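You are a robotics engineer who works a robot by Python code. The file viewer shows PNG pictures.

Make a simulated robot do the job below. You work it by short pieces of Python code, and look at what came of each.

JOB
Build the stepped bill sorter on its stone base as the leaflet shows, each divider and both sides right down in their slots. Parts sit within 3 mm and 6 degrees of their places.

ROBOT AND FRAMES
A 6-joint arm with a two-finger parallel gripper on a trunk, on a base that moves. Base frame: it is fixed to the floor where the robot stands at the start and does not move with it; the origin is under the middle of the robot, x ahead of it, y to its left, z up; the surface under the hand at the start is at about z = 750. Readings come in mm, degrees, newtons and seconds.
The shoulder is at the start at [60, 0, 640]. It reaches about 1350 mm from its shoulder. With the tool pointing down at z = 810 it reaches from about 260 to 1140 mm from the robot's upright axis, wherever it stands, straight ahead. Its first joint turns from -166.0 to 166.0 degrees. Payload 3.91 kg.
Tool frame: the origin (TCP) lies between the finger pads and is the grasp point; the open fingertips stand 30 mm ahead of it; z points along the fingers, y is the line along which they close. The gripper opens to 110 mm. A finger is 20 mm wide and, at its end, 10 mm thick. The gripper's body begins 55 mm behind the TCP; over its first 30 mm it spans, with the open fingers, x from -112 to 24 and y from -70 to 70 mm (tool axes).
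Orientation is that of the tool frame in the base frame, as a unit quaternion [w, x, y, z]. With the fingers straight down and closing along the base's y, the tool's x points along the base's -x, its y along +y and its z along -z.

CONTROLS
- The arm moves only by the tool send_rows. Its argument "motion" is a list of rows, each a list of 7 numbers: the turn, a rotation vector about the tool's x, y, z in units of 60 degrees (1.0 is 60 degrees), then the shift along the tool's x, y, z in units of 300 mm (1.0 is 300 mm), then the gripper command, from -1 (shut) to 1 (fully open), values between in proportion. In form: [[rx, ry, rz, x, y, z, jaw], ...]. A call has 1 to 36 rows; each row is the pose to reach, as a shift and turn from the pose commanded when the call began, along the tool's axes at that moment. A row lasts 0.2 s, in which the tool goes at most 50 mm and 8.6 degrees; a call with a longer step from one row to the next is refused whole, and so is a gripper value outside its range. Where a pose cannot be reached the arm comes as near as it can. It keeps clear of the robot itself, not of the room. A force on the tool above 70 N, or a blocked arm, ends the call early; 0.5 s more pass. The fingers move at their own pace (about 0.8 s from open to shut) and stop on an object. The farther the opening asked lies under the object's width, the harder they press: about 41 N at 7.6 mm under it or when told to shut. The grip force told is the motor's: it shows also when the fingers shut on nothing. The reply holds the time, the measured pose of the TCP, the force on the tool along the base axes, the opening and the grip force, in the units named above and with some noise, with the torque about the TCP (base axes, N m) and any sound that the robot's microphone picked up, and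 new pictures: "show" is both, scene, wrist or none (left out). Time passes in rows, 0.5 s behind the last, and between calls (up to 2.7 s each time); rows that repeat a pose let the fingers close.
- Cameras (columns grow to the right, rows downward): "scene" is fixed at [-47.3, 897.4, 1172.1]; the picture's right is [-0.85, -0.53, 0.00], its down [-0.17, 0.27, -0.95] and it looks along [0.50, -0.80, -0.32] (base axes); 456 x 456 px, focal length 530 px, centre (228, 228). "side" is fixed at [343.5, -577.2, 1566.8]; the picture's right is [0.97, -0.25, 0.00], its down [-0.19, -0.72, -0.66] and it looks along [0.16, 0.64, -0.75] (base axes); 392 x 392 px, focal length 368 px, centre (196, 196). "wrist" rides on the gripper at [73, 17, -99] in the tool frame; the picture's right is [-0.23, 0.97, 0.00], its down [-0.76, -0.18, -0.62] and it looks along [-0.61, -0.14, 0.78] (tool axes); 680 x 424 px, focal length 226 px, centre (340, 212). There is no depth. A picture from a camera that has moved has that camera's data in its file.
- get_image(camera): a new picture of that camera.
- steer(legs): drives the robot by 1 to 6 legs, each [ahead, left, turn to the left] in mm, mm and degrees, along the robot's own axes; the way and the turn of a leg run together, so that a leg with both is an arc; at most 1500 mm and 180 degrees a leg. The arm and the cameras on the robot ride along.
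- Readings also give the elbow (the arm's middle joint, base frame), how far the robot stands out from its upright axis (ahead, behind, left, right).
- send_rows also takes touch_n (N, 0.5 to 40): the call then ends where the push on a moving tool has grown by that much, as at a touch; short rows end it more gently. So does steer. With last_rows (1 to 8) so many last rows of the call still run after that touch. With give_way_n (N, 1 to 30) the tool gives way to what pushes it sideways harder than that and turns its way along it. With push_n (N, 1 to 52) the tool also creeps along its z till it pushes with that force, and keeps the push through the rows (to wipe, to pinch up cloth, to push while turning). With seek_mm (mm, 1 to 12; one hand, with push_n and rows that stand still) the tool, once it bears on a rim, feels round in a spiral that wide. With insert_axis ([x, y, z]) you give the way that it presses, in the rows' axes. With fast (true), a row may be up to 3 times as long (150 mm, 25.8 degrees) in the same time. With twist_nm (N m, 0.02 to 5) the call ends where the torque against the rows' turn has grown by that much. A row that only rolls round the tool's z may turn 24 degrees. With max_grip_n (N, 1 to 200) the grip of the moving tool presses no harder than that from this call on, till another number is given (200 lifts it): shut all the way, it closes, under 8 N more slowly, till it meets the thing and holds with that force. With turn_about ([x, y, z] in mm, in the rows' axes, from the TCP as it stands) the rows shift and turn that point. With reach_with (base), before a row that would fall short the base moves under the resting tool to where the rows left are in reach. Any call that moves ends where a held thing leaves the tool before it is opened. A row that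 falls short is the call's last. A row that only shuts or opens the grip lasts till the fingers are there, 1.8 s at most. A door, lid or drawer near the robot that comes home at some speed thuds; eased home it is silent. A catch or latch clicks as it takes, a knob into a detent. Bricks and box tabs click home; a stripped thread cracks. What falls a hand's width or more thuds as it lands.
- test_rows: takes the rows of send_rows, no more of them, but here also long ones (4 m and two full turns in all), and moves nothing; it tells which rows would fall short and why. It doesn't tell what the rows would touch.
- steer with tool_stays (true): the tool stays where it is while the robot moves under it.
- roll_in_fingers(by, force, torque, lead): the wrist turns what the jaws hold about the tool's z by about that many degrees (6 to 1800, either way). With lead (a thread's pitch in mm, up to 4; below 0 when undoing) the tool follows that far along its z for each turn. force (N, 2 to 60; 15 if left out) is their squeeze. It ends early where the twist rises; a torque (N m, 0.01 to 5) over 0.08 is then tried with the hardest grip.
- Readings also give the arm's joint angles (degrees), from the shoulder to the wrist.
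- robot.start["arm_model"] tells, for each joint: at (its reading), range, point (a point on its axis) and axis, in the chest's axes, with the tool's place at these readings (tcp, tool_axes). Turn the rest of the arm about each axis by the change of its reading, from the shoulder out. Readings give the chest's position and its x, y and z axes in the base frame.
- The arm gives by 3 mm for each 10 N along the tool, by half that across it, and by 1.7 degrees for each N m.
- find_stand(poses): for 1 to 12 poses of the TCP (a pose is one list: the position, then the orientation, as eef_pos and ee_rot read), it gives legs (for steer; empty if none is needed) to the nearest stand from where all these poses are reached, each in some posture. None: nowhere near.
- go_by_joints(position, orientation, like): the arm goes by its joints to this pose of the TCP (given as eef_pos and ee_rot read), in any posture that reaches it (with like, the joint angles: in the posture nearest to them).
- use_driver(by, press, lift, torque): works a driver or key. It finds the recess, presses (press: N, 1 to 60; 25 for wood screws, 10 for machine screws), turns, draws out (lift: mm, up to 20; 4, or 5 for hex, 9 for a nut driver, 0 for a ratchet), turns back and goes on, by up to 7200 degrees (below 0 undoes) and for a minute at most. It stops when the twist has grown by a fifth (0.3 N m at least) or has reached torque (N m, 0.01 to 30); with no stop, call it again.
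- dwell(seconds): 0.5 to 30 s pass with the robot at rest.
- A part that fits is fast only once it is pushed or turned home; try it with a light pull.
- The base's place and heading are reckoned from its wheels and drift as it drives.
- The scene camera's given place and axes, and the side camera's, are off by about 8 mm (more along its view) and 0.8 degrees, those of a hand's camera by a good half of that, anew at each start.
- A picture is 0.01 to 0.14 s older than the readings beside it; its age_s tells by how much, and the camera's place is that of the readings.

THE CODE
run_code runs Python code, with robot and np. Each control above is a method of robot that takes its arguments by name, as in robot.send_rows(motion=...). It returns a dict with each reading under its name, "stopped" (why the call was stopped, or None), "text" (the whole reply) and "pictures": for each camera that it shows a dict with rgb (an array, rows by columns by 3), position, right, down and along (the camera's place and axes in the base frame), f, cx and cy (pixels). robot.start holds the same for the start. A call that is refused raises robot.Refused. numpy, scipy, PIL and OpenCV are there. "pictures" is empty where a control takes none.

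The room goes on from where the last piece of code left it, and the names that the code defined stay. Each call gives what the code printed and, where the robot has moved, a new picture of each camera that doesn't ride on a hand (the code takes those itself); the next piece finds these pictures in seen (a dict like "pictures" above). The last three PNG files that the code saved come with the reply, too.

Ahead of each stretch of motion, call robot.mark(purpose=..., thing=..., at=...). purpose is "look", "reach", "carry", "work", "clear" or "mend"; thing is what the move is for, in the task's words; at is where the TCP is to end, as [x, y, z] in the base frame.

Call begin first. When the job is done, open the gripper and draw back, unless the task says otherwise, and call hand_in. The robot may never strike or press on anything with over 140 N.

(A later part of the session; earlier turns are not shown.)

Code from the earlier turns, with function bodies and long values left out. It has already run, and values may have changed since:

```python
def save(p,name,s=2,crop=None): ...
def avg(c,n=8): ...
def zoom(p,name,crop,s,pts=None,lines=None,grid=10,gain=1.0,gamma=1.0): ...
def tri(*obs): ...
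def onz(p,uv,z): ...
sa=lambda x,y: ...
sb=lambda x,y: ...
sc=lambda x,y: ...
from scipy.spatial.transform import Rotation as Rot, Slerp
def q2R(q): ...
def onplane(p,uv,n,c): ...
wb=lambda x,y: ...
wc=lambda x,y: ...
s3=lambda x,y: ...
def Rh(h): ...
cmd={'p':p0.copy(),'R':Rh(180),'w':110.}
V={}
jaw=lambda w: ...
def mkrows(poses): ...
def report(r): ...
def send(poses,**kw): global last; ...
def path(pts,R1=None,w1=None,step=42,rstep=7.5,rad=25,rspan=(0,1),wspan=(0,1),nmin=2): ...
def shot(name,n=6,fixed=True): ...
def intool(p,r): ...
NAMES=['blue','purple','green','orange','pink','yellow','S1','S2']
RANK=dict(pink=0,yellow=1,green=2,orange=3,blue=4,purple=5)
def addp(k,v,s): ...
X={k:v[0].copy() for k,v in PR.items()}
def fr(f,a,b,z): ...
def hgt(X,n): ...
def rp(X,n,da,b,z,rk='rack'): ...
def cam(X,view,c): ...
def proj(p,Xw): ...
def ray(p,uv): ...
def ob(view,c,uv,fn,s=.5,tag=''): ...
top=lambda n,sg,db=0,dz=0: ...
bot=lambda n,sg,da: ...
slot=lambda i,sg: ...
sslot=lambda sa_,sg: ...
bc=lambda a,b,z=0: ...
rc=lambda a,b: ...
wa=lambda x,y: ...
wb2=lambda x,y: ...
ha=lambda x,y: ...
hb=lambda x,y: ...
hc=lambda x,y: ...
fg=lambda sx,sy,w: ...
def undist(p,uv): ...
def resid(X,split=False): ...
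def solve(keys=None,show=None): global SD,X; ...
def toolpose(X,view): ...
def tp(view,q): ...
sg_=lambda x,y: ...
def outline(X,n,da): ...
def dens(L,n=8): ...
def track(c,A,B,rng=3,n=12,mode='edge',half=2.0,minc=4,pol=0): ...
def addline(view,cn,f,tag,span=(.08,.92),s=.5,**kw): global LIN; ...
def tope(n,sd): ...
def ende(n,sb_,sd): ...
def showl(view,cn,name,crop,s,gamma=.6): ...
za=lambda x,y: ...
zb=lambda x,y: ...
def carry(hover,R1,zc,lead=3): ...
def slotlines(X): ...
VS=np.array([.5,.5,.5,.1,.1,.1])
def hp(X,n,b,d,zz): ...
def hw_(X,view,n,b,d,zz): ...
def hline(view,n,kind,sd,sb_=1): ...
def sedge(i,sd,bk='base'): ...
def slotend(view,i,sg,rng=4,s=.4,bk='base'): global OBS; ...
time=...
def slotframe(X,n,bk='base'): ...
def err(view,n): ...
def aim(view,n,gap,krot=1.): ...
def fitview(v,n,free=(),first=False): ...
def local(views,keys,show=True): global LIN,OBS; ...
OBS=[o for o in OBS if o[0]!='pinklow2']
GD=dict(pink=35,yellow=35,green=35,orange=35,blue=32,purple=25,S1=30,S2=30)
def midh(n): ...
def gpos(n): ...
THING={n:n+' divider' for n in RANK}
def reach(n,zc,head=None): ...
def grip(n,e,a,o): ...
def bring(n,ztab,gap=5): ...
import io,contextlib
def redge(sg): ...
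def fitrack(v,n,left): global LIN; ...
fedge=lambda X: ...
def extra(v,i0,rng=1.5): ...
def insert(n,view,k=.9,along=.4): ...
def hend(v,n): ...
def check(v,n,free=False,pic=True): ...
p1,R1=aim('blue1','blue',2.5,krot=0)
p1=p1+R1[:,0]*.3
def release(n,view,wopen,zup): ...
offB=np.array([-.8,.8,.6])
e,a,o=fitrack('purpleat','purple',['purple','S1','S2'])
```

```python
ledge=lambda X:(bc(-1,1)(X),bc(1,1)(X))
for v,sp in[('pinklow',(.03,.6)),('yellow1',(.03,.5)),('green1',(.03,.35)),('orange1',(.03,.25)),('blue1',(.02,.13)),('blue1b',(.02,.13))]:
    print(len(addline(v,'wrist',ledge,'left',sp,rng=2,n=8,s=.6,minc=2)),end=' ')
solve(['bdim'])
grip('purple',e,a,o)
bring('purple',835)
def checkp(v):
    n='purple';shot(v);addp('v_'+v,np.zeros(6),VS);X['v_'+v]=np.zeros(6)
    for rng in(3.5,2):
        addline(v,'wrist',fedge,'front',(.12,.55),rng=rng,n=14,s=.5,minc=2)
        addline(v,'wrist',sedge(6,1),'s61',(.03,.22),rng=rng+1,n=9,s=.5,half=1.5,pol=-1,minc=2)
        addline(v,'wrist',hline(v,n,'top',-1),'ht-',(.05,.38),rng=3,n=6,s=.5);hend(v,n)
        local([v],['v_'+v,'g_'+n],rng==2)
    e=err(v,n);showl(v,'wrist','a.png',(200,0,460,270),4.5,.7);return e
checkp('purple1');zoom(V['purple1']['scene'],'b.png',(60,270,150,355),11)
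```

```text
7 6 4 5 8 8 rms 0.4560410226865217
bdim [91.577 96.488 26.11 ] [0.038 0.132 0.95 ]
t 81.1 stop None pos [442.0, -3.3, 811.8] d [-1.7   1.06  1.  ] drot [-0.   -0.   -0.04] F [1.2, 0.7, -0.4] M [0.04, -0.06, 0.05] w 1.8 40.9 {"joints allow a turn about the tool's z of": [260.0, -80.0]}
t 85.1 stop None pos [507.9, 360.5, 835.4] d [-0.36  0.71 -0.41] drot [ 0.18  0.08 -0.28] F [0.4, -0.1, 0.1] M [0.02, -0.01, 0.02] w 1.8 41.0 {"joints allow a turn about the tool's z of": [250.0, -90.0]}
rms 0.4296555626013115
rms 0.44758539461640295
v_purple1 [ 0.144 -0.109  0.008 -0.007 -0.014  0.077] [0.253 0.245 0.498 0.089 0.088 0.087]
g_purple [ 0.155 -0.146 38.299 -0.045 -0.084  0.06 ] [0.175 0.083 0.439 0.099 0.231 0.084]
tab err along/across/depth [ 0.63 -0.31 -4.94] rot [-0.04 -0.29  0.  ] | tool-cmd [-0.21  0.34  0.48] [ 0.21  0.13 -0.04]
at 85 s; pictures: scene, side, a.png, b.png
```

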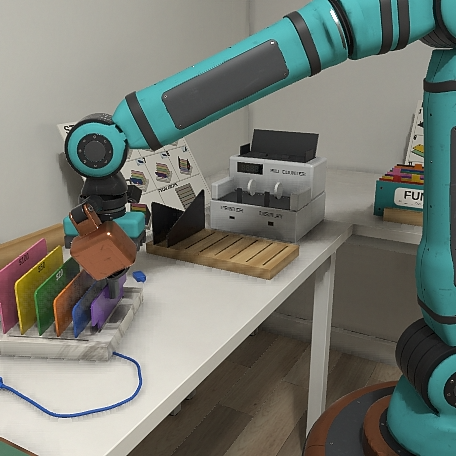

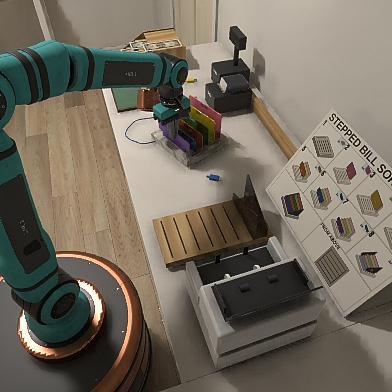

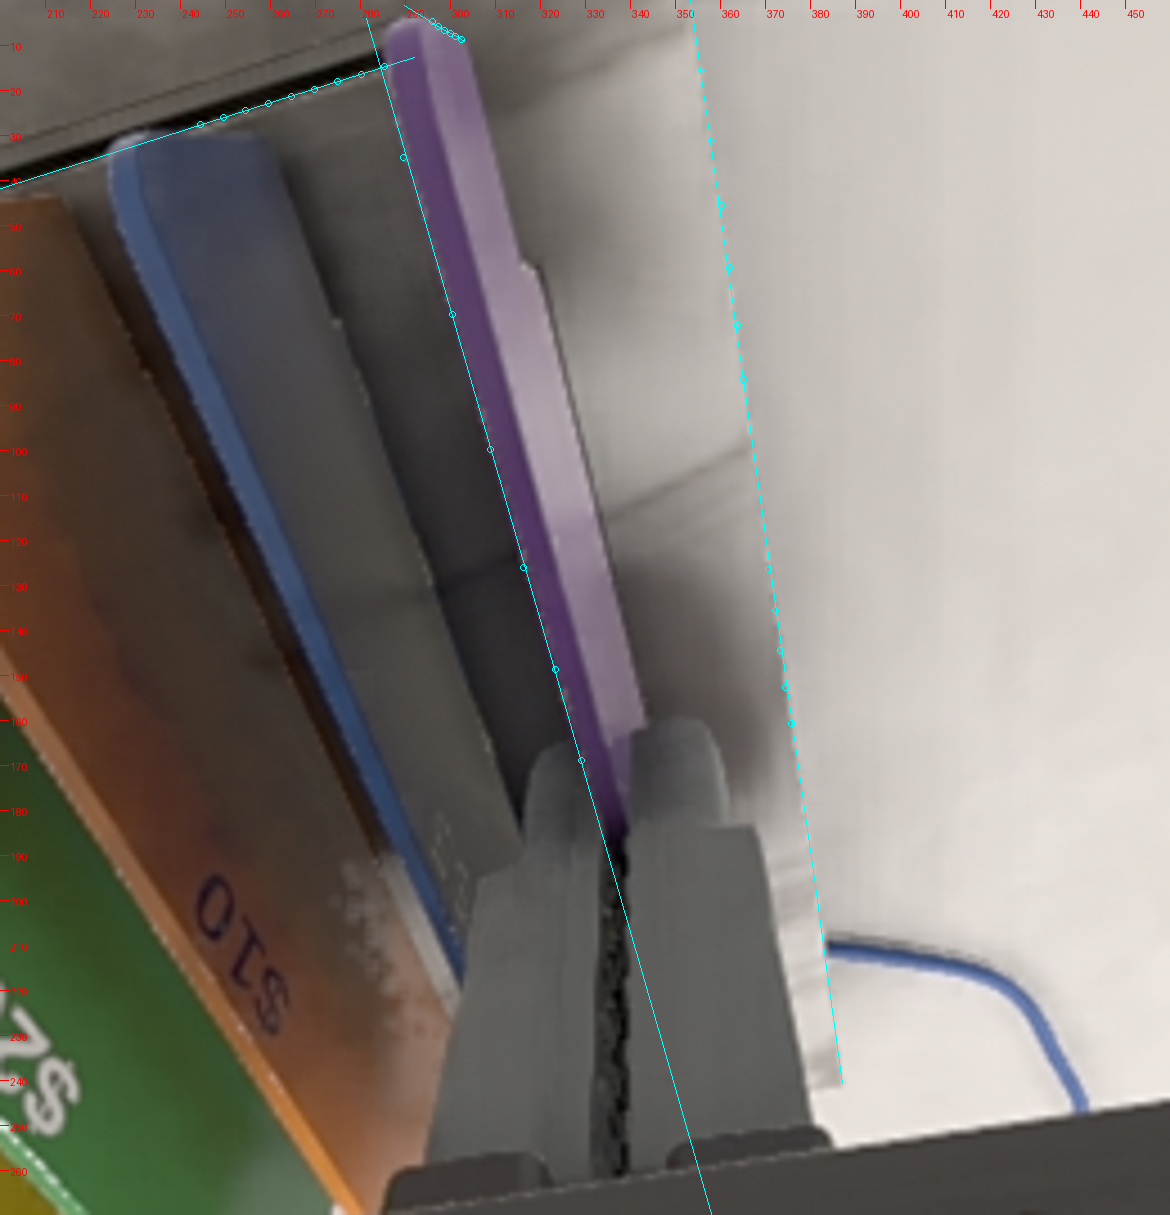

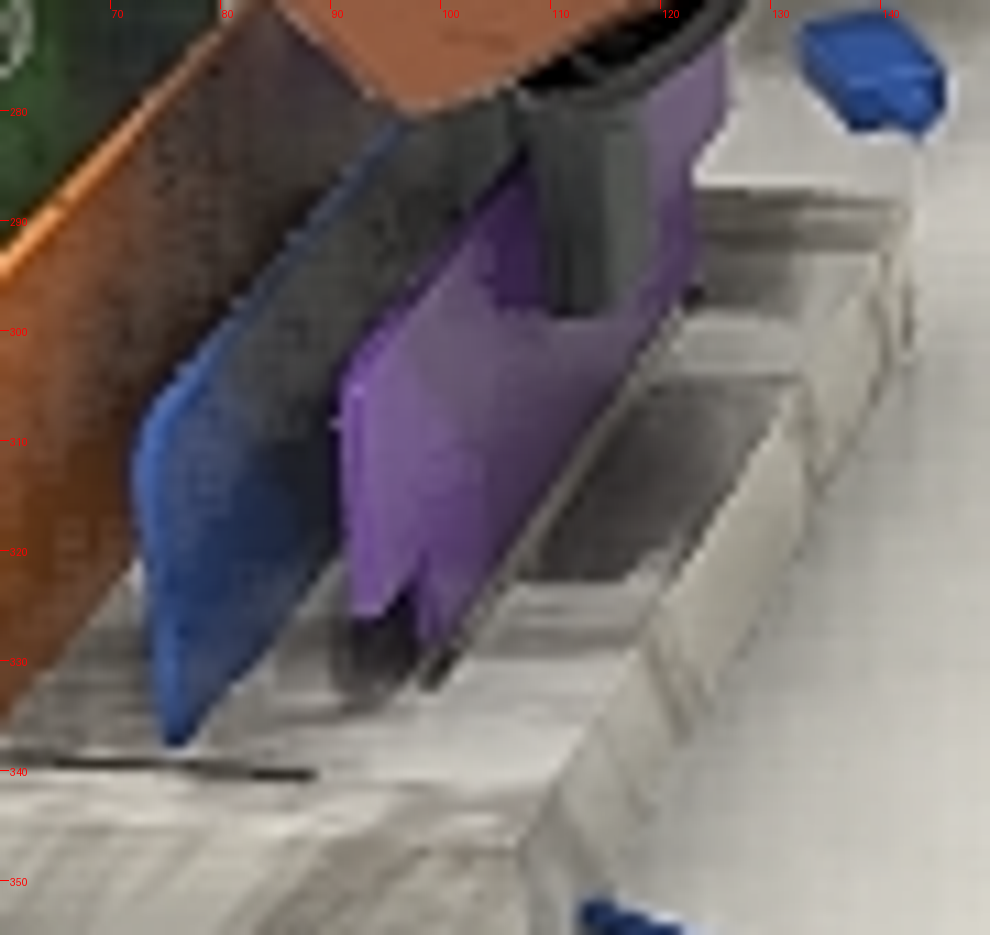

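```python
ok=insert('purple','purple1',k=.8)
checkp('purple2');zoom(V['purple2']['scene'],'b.png',(0,240,150,355),7)
```

```text
t 87.3 stop None pos [506.0, 360.8, 815.5] d [-1.88  0.84  2.63] drot [ 0.15 -0.11 -0.12] F [3.5, 0.8, 2.2] M [0.15, -0.03, -0.04] w 1.8 41.0 {"joints allow a turn about the tool's z of": [250.0, -90.0]}
t 88.0 stop None pos [506.1, 360.8, 815.2] d [-1.78  0.84  7.83] drot [ 0.17  0.14 -0.12] F [0.2, -1.4, 18.1] M [0.11, 0.08, 0.0] w 1.8 40.4 {"joints allow a turn about the tool's z of": [250.0, -90.0]}
rms 0.2389223244799086
rms 0.2865702488647061
v_purple2 [-0.169 -0.685  0.085 -0.063  0.015 -0.009] [0.226 0.221 0.497 0.091 0.091 0.084]
g_purple [ 0.169 -0.123 38.396 -0.05  -0.11   0.1  ] [0.176 0.083 0.439 0.099 0.231 0.084]
tab err along/across/depth [-0.07  0.18 16.81] rot [-0.04  0.03  0.12] | tool-cmd [-0.69  0.89  7.26] [ 0.04  0.08 -0.12]
at 88 s; pictures: scene, side, a.png, b.png
```

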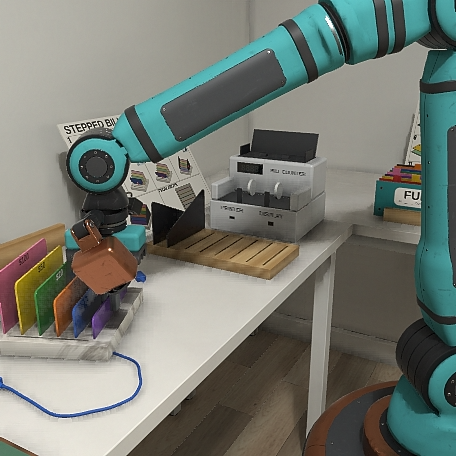

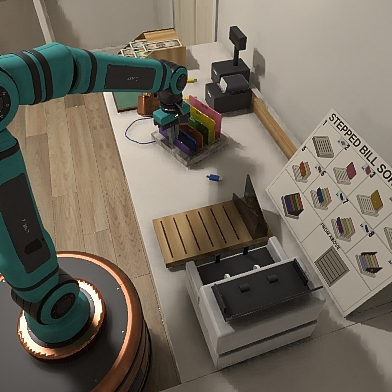

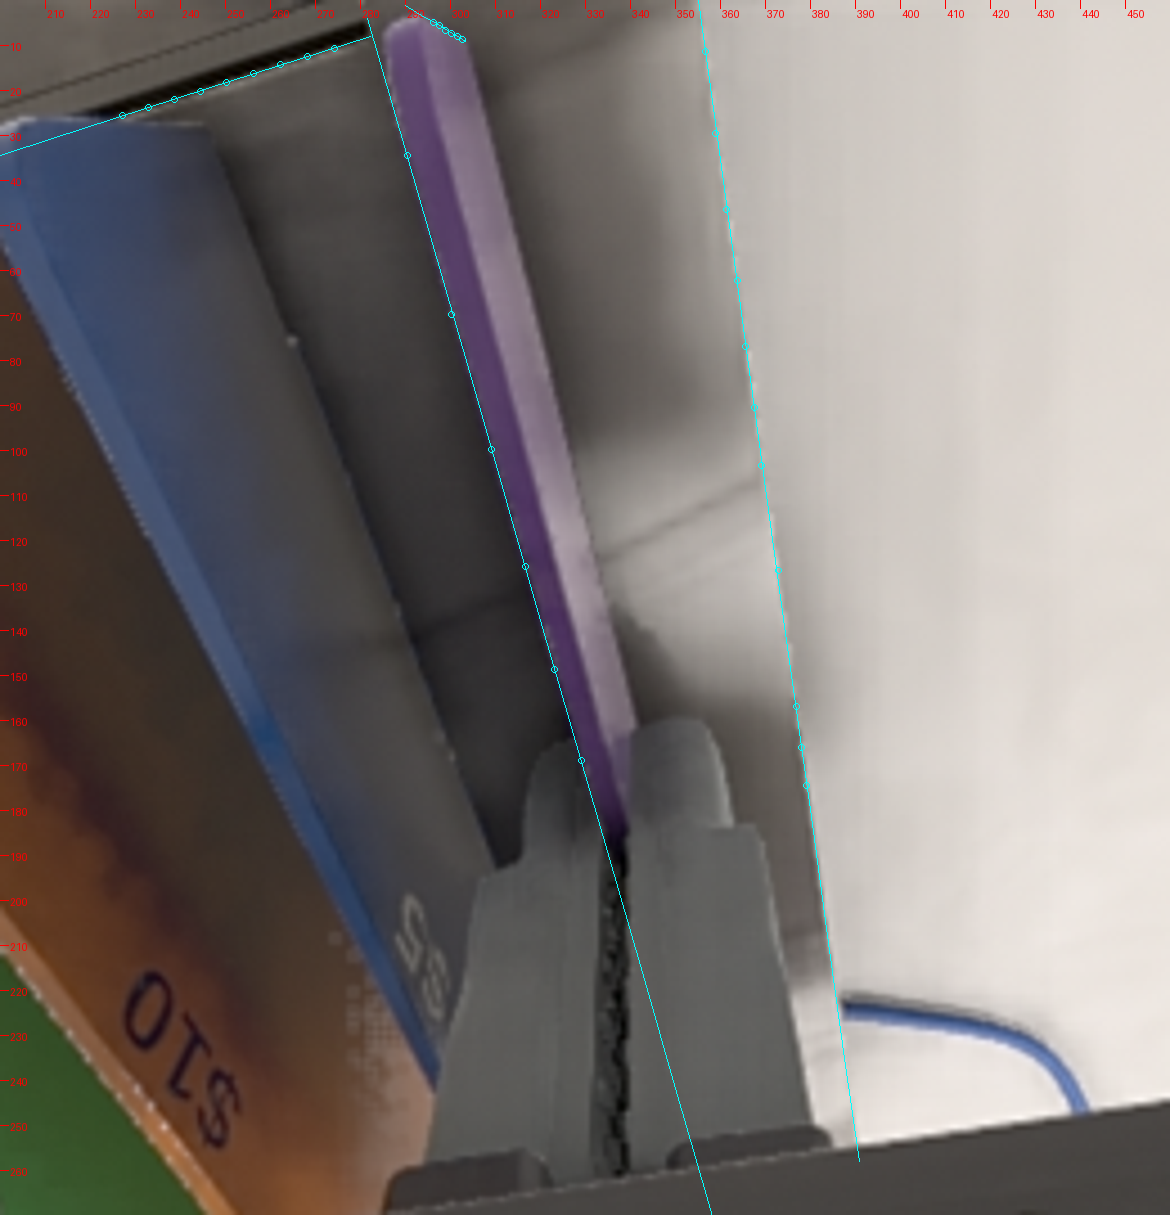

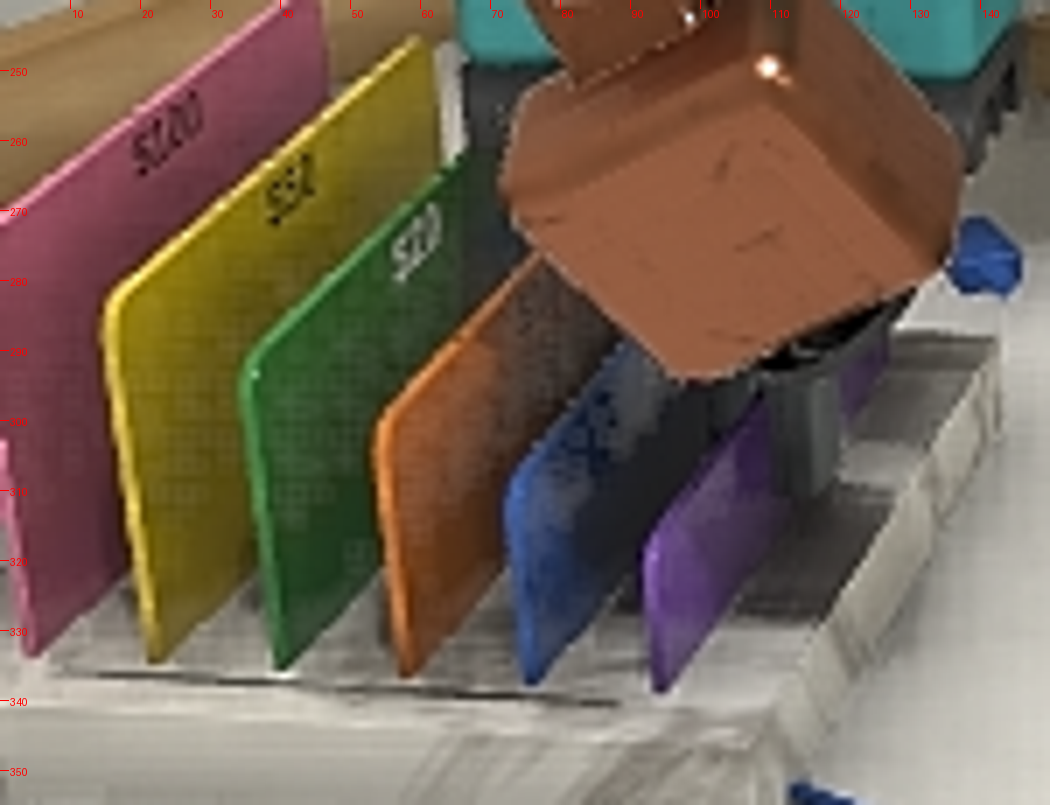

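```python
def toolcam(view,cn):
    c=cam(X,view,cn);p,R=toolpose(X,view);o=dict(c);o['position']=R.T@(c['position']-p)
    for k in['right','down','along']:o[k]=R.T@c[k]
    return o
c=toolcam('start','scene')
for y in(-35,0,35):print(y,onplane(c,sg_(215,647),[0,1,0],y),onplane(c,sg_(275,655),[0,1,0],y))
c2=toolcam('purple2','scene');print(onplane(c2,(810/7,240+372/7),[0,1,0],0))
for n in RANK:addp('b_'+n,[0,0,0],np.array([.15,.35,.8]));X['b_'+n]=np.zeros(3)
def bp(X,n,da,b,z):
    o=X['b_'+n];return fr(X['base'],(2.5-RANK[n])*X['pitch'][0]+o[0]+da+z*np.radians(o[2]),b+o[1],z+X['seat'][0])
addp('seat',1,.5);X['seat']=np.array([1.])
btop=lambda n,sd:(lambda X:(bp(X,n,sd*X['th'][0],-X['hw'][0],hgt(X,n)),bp(X,n,sd*X['th'][0],X['hw'][0],hgt(X,n))))
bend=lambda n,sb_,sd:(lambda X:(bp(X,n,sd*X['th'][0],sb_*X['hw'][0],0),bp(X,n,sd*X['th'][0],sb_*X['hw'][0],hgt(X,n))))
ORD=sorted(RANK,key=RANK.get);vs=[]
for it in range(2):
  for i in range(1,6):
    for v in(ORD[i]+'1',ORD[i]+'2'):
        vs.append(v)
        for m in ORD[max(0,i-2):i]:
            addline(v,'wrist',btop(m,1),'bt'+m,(.06,.45),rng=[4,1.5][it],n=7)
            addline(v,'wrist',bend(m,-1,-1),'be'+m,(.15,.8),rng=[3,1.5][it],n=6,half=1)
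  local(vs,['b_'+n for n in ORD]+['seat'],it==1)
showl('purple1','wrist','a.png',(0,0,400,280),3.5,.7)
for n in['S1','S2']:
    o,Rs=slotframe(X,n);print(n,o,gpos(n))
    print(robot.test_rows(motion=mkrows([(gpos(n),Rh(273),24),(o+[0,0,200],Rs,0),(o+[0,0,60],Rs,0)]))['text'])
```

```text
-35 [-137.36  -35.    -35.91] [-120.29  -35.    -34.37]
0 [-111.5    -0.    -37.06] [-95.     0.   -35.58]
35 [-85.64  35.   -38.22] [-69.72  35.   -36.79]
[24.7   0.   16.16]
rms 0.7207986655469854
rms 0.6026009541402648
b_pink [-0.033  0.093  0.088] [0.147 0.044 0.104]
b_yellow [-0.072 -0.066  0.225] [0.147 0.048 0.119]
b_green [-0.042 -0.539 -0.011] [0.147 0.042 0.139]
b_orange [-0.106 -0.369 -0.227] [0.144 0.044 0.163]
b_blue [ 0.005 -0.095  0.451] [0.145 0.063 0.213]
b_purple [0. 0. 0.] [0.15 0.35 0.8 ]
seat [1.396] [0.097]
S1 [531.47 465.29 775.31] [622.37   5.99 836.28]
every row is in reach
S2 [604.68 315.24 775.31] [657.48   7.6  836.28]
every row is in reach
at 88 s; pictures: scene, side, a.png
```

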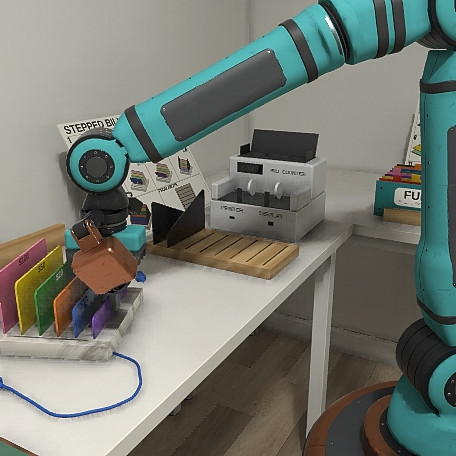

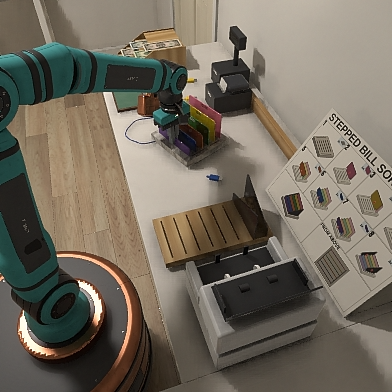

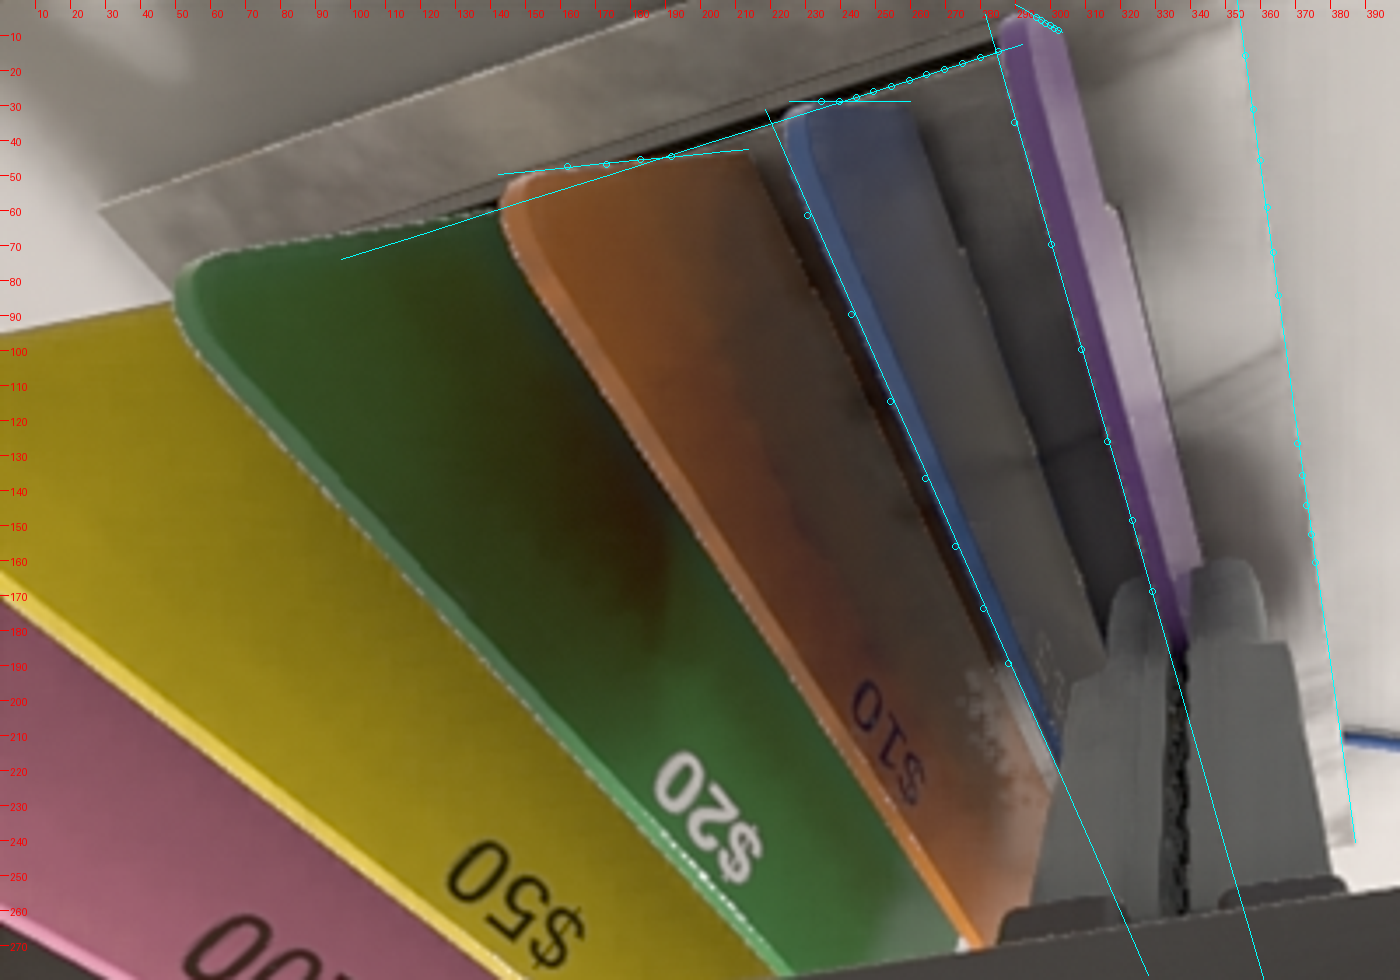

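```python
addp('rz',0,2);addp('rsl',[60.4,2.0],1);X['rz']=np.zeros(1);X['rsl']=np.array([60.4,2.])
def rslot(n,sd):return lambda X:tuple(fr(X['rack'],(NAMES.index(n)-3.5)*X['rpitch'][0]+sd*X['rsl'][1],s*X['rsl'][0],X['rz'][0]) for s in(-1,1))
rc=lambda a,b:(lambda X:fr(X['rack'],a*X['rdim'][0],b*X['rdim'][1],X['rz'][0]))
OBS=[o for o in OBS if not o[5].startswith('rack')]
RV={'yelat':['pink'],'greenat':['yellow'],'orangeat':['green','pink','yellow'],'blueat':['green','orange','pink','yellow'],'purpleat':['blue','green','orange','pink','yellow']}
for it in range(3):
    for v,l in RV.items():
        for m in l:
            if it==0:addline(v,'wrist',rslot(m,0),'rs%s1'%m,(.06,.6),rng=4,n=7,mode=2.,minc=2)
            else:
                for sd in(-1,1):addline(v,'wrist',rslot(m,sd),'rs%s%d'%(m,sd),(.06,.6),rng=1.8,n=7,pol=sd)
    local(list(RV),['rz','rsl'],it==2)
showl('orangeat','wrist','a.png',(0,0,680,290),2.2)
t0=time.time();solve(show=['wrist_t','wrist_r','base','rack','rz','rsl','seat','pitch','rpitch','sl','sy','bdim','tab','h0','dh','hw','sh','shw','fing','o_S1','o_S2']+['b_'+n for n in ORD]);print(time.time()-t0)
for v,n in[('pinkhome','pink')]+[(n+'2',n) for n in ORD[1:]]:err(v,n)
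```

```text
rms 0.737432665404651
rms 0.8106341714457685
rms 0.8066763829202804
rz [-1.15] [0.043]
rsl [60.4    1.966] [1.    0.028]
rms 0.46600316473565806
wrist_t [-1.024 -0.431  7.241] [0.269 0.384 0.548]
wrist_r [-0.203 -0.022 -0.098] [0.042 0.052 0.051]
base [568.343 390.376 775.605  25.943] [0.307 0.342 0.585 0.062]
rack [532.256   1.028 773.616   2.936] [0.309 0.366 0.597 0.063]
rz [-0.692] [0.371]
rsl [60.4    1.968] [1.    0.027]
seat [1.365] [0.351]
pitch [26.888] [0.038]
rpitch [35.878] [0.064]
sl [60.2] [0.095]
sy [83.387] [0.127]
bdim [91.395 96.38  26.139] [0.134 0.208 0.964]
tab [59.453 17.371] [0.687 0.699]
h0 [92.926] [0.36]
dh [11.963] [0.054]
hw [79.338] [0.122]
sh [96.685 29.713] [0.491 0.491]
shw [74.345] [0.294]
fing [ 9.575  0.697 29.874] [0.162 0.196 0.423]
o_S1 [0.016 0.12  0.415] [0.186 0.31  0.237]
o_S2 [-0.028 -0.158 -0.137] [0.184 0.334 0.233]
b_pink [-0.02   0.353 -0.06 ] [0.148 0.136 0.149]
b_yellow [-0.052  0.102  0.032] [0.147 0.131 0.148]
b_green [-0.039 -0.438 -0.128] [0.147 0.129 0.163]
b_orange [-0.077 -0.291 -0.223] [0.145 0.128 0.187]
b_blue [ 0.    -0.028  0.278] [0.145 0.135 0.247]
b_purple [-0.  0.  0.] [0.15 0.35 0.8 ]
40.21716666221619
tab err along/across/depth [-0.26 -0.15 16.66] rot [ 0.06  0.05 -0.02] | tool-cmd [-1.01  0.88  6.95] [-0.27 -0.26  0.09]
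tab err along/across/depth [ 0.14 -0.31 16.39] rot [0.53 0.05 0.08] | tool-cmd [-0.82  0.31  8.59] [ 0.11 -0.39 -0.16]
tab err along/across/depth [ 0.68  0.12 16.26] rot [0.42 0.05 0.  ] | tool-cmd [-0.16  0.73  8.87] [-0.1  -0.46  0.02]
tab err along/across/depth [ 0.55 -0.01 15.98] rot [ 0.13 -0.11  0.12] | tool-cmd [ 0.48 -0.2   6.71] [ 0.02 -0.04 -0.28]
tab err along/across/depth [-0.14 -0.73 16.63] rot [-0.06 -0.01  0.04] | tool-cmd [-1.26  1.01  7.38] [-0.09  0.06 -0.2 ]
tab err along/across/depth [-0.2   0.12 16.22] rot [-0.02 -0.08  0.1 ] | tool-cmd [-0.29  1.11  7.76] [ 0.15  0.11 -0.19]
at 88 s; pictures: a.png
```

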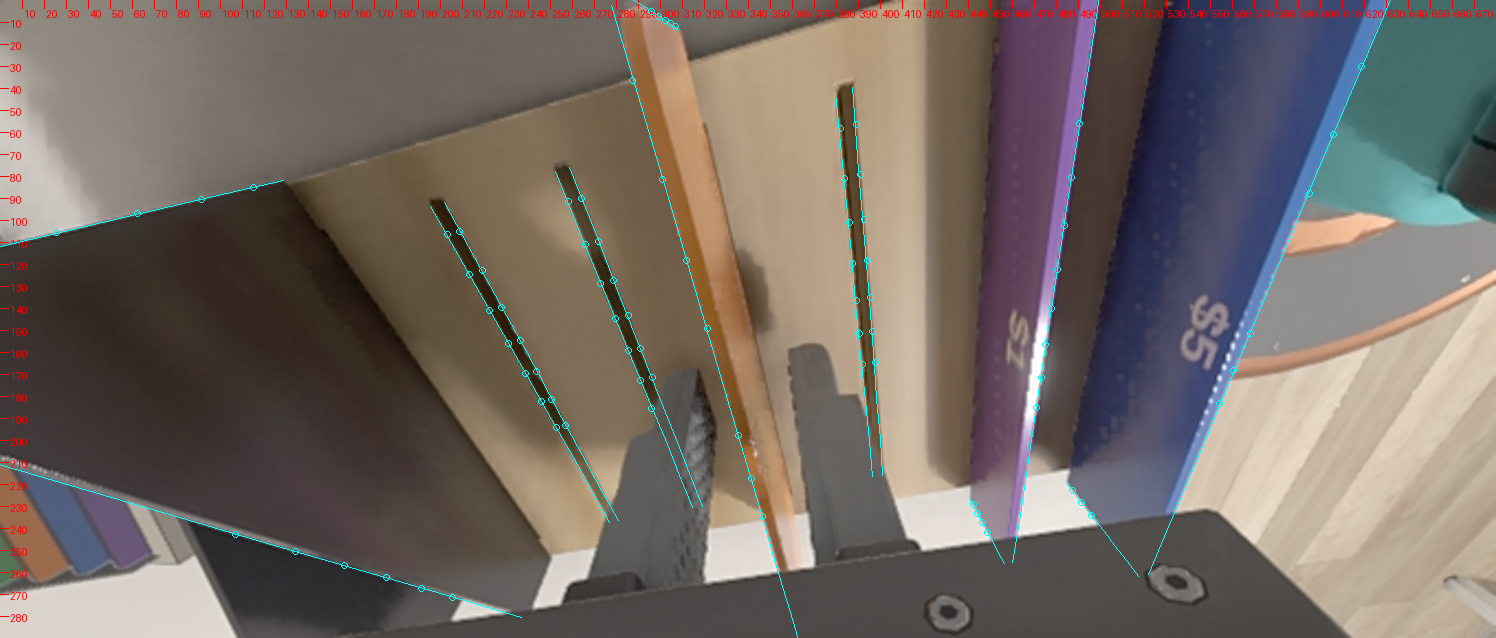

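```python
GD.update(S1=25,S2=24)
offR=np.array([-.6,.4,1.])
release('purple','purple2',14,875)
reach('S1',925)
w=shot('S1at');e,a,o=fitrack('S1at','S1',['S1','S2'])
def rackslots(v,n,l):
    for rng in(3,1.8):
        for m in l:
            for sd in(-1,1):addline(v,'wrist',rslot(m,sd),'rs%s%d'%(m,sd),(.06,.7 if m==l[0] else .94),rng=rng,n=7,pol=sd)
        local([v],['v_'+v,'o_'+n],rng<2)
    p,R=toolpose(X,v);o=R.T@(rp(X,n,0,0,0)-p);a=Rot.from_matrix(R.T@Rh(270+X['rack'][3])).as_rotvec(degrees=True)
    e=R.T@(gpos(n)-p);print('grasp point in tool',e,'shoulder',o,'rot',a,'tool-cmd',p-V[v]['cmd']['p'])
    return e,a,o
e,a,o=rackslots('S1at','S1',['yellow','pink','orange','green'])
showl('S1at','wrist','a.png',(100,0,680,290),2.6)
```

```text
t 89.8 stop None pos [505.0, 361.2, 876.9] d [-2.91  1.45  1.9 ] drot [ 0.07  0.2  -0.12] F [-0.1, -0.3, -0.4] M [-0.03, 0.0, 0.0] w 14.0 0.0 {"joints allow a turn about the tool's z of": [250.0, -90.0]}
t 93.5 stop None pos [620.6, 6.3, 840.0] d [-2.34  0.93 -0.82] drot [-0.08 -0.08  0.3 ] F [-0.7, -0.1, -0.6] M [-0.02, -0.01, 0.04] w 23.7 0.1 {"joints allow a turn about the tool's z of": [260.0, -80.0]}
[-16, -15, -17, -16, -16] [ 0.36 -0.03 -0.77 -0.21  0.15  0.03] (np.float64(1.0845561693615073), 25)
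grasp point in tool [-0.17 -0.81 -1.93] shoulder [-0.62 -0.32 66.27] rot [-0.   -0.38  0.33] tool-cmd [-1.4   0.18 -0.93]
rms 0.46510416010685396
rms 0.45969005574417054
v_S1at [-0.341 -0.461  0.37  -0.082  0.127  0.021] [0.219 0.196 0.174 0.076 0.074 0.063]
o_S1 [ 0.124 -0.327 -0.005] [0.184 0.122 0.151]
grasp point in tool [ 0.08 -1.08 -0.63] shoulder [-0.23 -1.06 67.57] rot [-0.03 -0.26  0.32] tool-cmd [-2.05 -0.06  0.37]
at 93 s; pictures: scene, side, a.png
```

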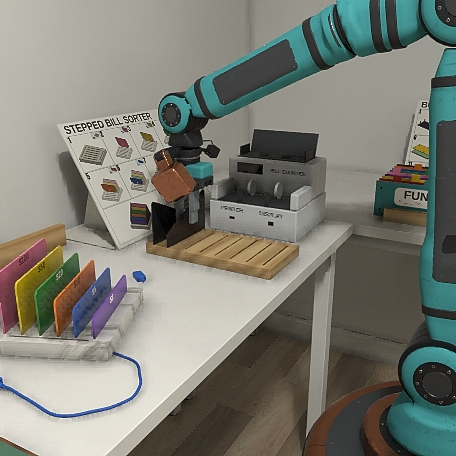

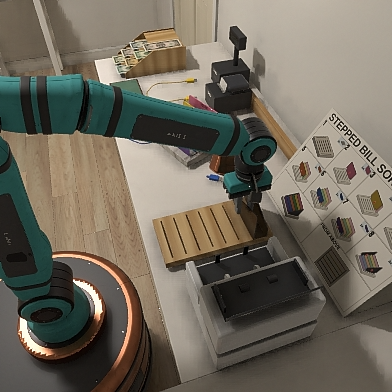

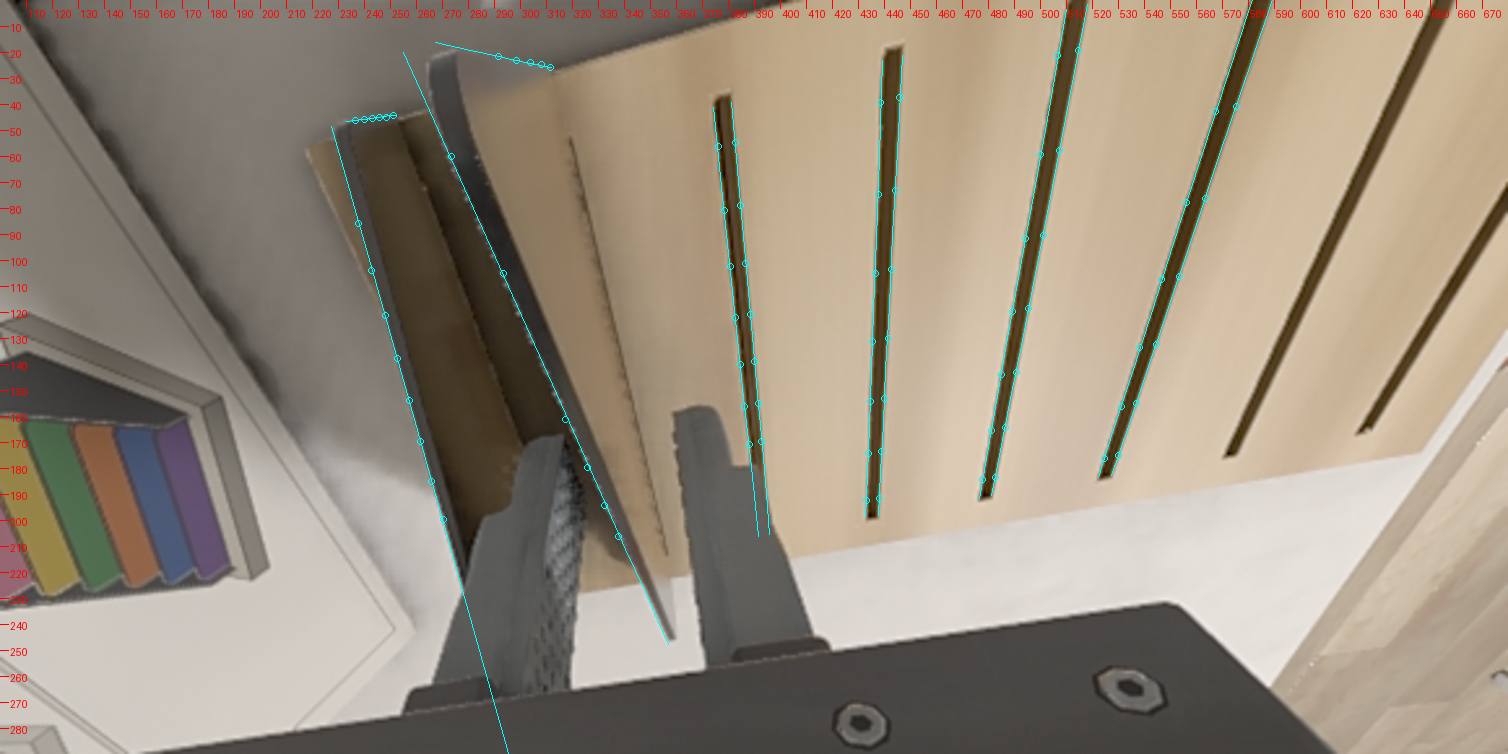

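```python
print(proj(cam(X,'S1at','wrist'),np.array(rslot('S1',-1)(X))),(100+571/2.6,138/2.6),(100+667/2.6,556/2.6))
def hline(view,n,kind,sd,sb_=1):
    def f(X):
        t,tw,td=sd*X['th'][0],*X['tab']
        if n in RANK:hw=X['hw'][0];hn=hf=hgt(X,n)
        else:hw=X['shw'][0];hn,hf=X['sh'] if n=='S1' else X['sh'][::-1]
        a,b={'top':((hw,hn),(-hw,hf)),'end':((sb_*hw,0),(sb_*hw,hn if sb_>0 else hf)),'tabbot':((tw,-td),(-tw,-td)),'tabend':((sb_*tw,0),(sb_*tw,-td)),'sh':((sb_*hw,0),(sb_*tw,0))}[kind]
        p,R=toolpose(X,view)
        return p+R@hp(X,n,a[0],t,a[1]),p+R@hp(X,n,b[0],t,b[1])
    return f
grip('S1',e-[.7,0,0],a,o)
def bringside(n,ztab,gap,out,out2,rspan):
    o,Rs=slotframe(X,n);Rt=Rs@Rot.from_rotvec(X['g_'+n][3:],degrees=True).as_matrix().T
    robot.mark(purpose='carry',thing=THING[n],at=(o-Rt@hp(X,n,0,0,0)).tolist())
    t=o+[0,0,gap]-Rt@hp(X,n,0,0,-X['tab'][1])-offB;ow=-Rs[:,1];zc=ztab+X['g_'+n][2]+X['tab'][1]
    p=cmd['p'].copy();R=cmd['R'];pre=[(p+[0,0,dz],R,0) for dz in (4,13,28)]
    cmd['p']=p+[0,0,28];q=t+ow*out2;q[2]=zc
    ps=path([[p[0],p[1],zc],q,t+ow*out+[0,0,5]],Rt,0,rad=[45,22],rspan=rspan);cmd['p']=p
    ps=pre+ps+[(t+ow*out,Rt,0)]
    tx=robot.test_rows(motion=mkrows(ps))['text'];print(len(ps),tx);assert 'every row' in tx
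    return send(ps)
r=bringside('S1',890,21,5,14,(.17,.82));print(r['joint angles'])
w=shot('S1a');save(w,'a.png',2);zoom(V['S1a']['scene'],'b.png',(0,200,150,365),6,gamma=.7)
```

```text
[[320.45  56.32]
 [356.49 212.41]] (319.61538461538464, 53.07692307692307) (356.53846153846155, 213.84615384615384)
t 94.1 stop None pos [622.5, 6.1, 840.7] d [-1.49  0.05 -0.12] drot [-0.08 -0.08 -0.12] F [-0.5, -0.4, 0.7] M [0.02, 0.14, 0.08] w 1.8 41.1 {"joints allow a turn about the tool's z of": [260.0, -80.0]}
27 every row is in reach
t 100.7 stop None pos [528.3, 469.0, 881.9] d [-1.87  0.2   0.96] drot [-0.22  0.21 -0.06] F [-0.1, -0.7, -0.4] M [0.0, -0.01, 0.03] w 1.8 41.5 {"joints allow a turn about the tool's z of": [330.0, -10.0]}
[-45.2, 7.8, 0.0, 100.9, -0.2, 71.0, -160.7]
at 101 s; pictures: scene, side, a.png, b.png
```

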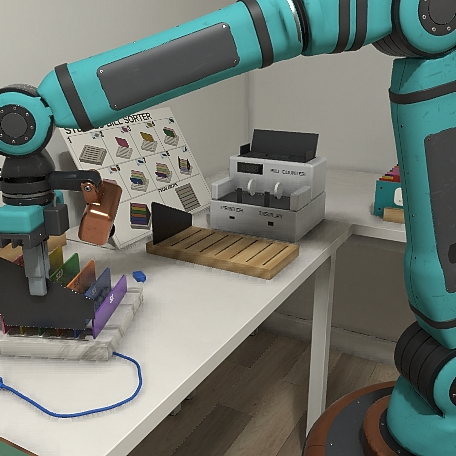

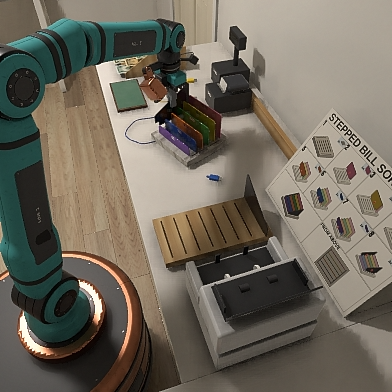

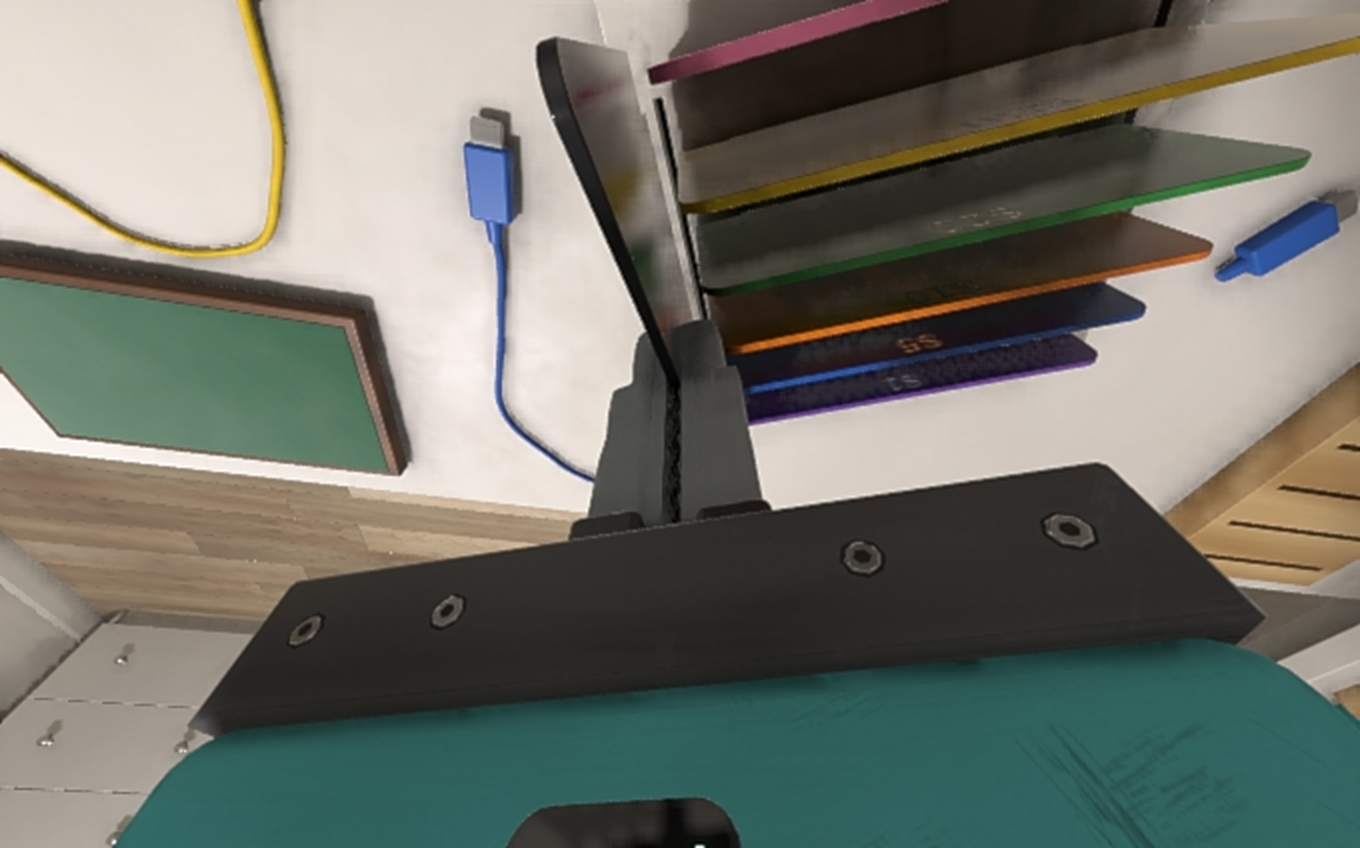

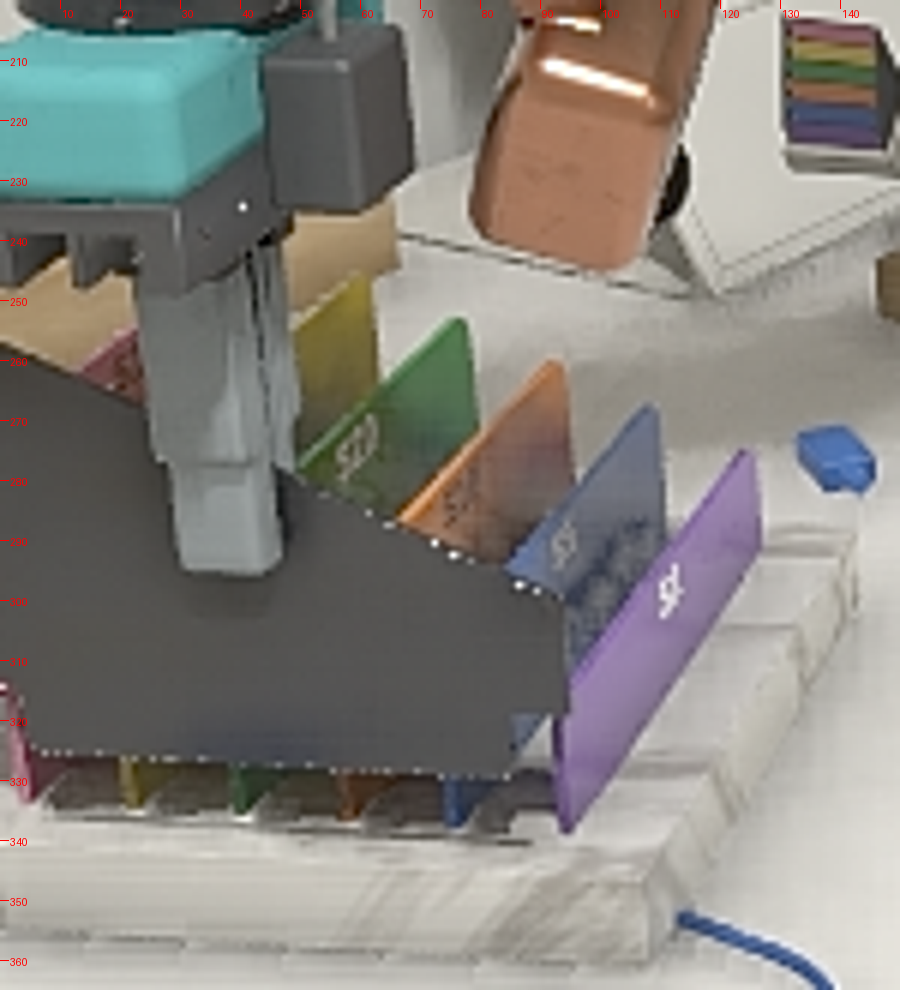

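```python
def checkS(v,n,take=True,slotvis=True):
    if take:shot(v)
    addp('v_'+v,np.zeros(6),VS);X['v_'+v]=np.zeros(6);s=1 if n=='S1' else -1;si=7 if n=='S1' else 6
    for rng in(3.5,2.5,1.5):
        for m in(ORD[1:] if s>0 else ORD[:-1]):
            far=-s
            addline(v,'wrist',btop(m,far),'bt'+m,((.12,.8) if s>0 else (.2,.88)),rng=rng,n=9)
        for m in(ORD[2:4] if s>0 else ORD[2:5]):addline(v,'wrist',bend(m,-s,s),'be'+m,(.25,.85),rng=rng,n=6,half=1)
        if slotvis:
            addline(v,'wrist',sedge(si,s),'sout',((.45,.97) if s>0 else (.03,.55)),rng=min(rng,2.5),n=10,pol=-1,s=.4)
            addline(v,'wrist',sedge(si,-s),'sin',((.8,.97) if s>0 else (.03,.3)),rng=min(rng,2.5),n=6,pol=1,s=.4)
            slotend(v,si,s)
        addline(v,'wrist',hline(v,n,'top',-1),'ht-',(.09,.42),rng=rng+1,n=7,s=.5)
        addline(v,'wrist',hline(v,n,'end',1),'he',(.08,.8),rng=rng+1,n=7,half=1,s=.5)
        local([v],['v_'+v,'g_'+n],rng<2)
    e=err(v,n);showl(v,'wrist','a.png',(240,0,680,260),3.3,.7);return e
checkS('S1a','S1',False)
v='S1a'
addline(v,'scene',hline(v,'S1','tabend',1,-1),'hte',(.25,.75),rng=2,n=4,half=.7);addline(v,'scene',hline(v,'S1','end',1,-1),'he',(.1,.7),rng=2,n=5,half=1);addline(v,'scene',hline(v,'S1','tabbot',-1),'hb',(.1,.9),rng=2,n=9)
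showl(v,'scene','b.png',(0,250,130,350),9,.7);showl(v,'wrist','c.png',(255,0,385,180),7,.7)
```

```text
rms 1.7107488162340578
rms 0.4241761191206004
rms 0.44628378248715805
v_S1a [ 0.199 -0.352 -0.098 -0.064 -0.012  0.008] [0.203 0.253 0.223 0.072 0.065 0.049]
g_S1 [-0.136 -0.043 67.936 -0.002 -0.199  0.148] [0.092 0.086 0.372 0.098 0.134 0.088]
tab err along/across/depth [ -0.6   -5.14 -20.88] rot [-0.13 -0.04  0.2 ] | tool-cmd [-0.98  1.14  0.85] [-0.16  0.04 -0.19]
at 101 s; pictures: a.png, b.png, c.png
```

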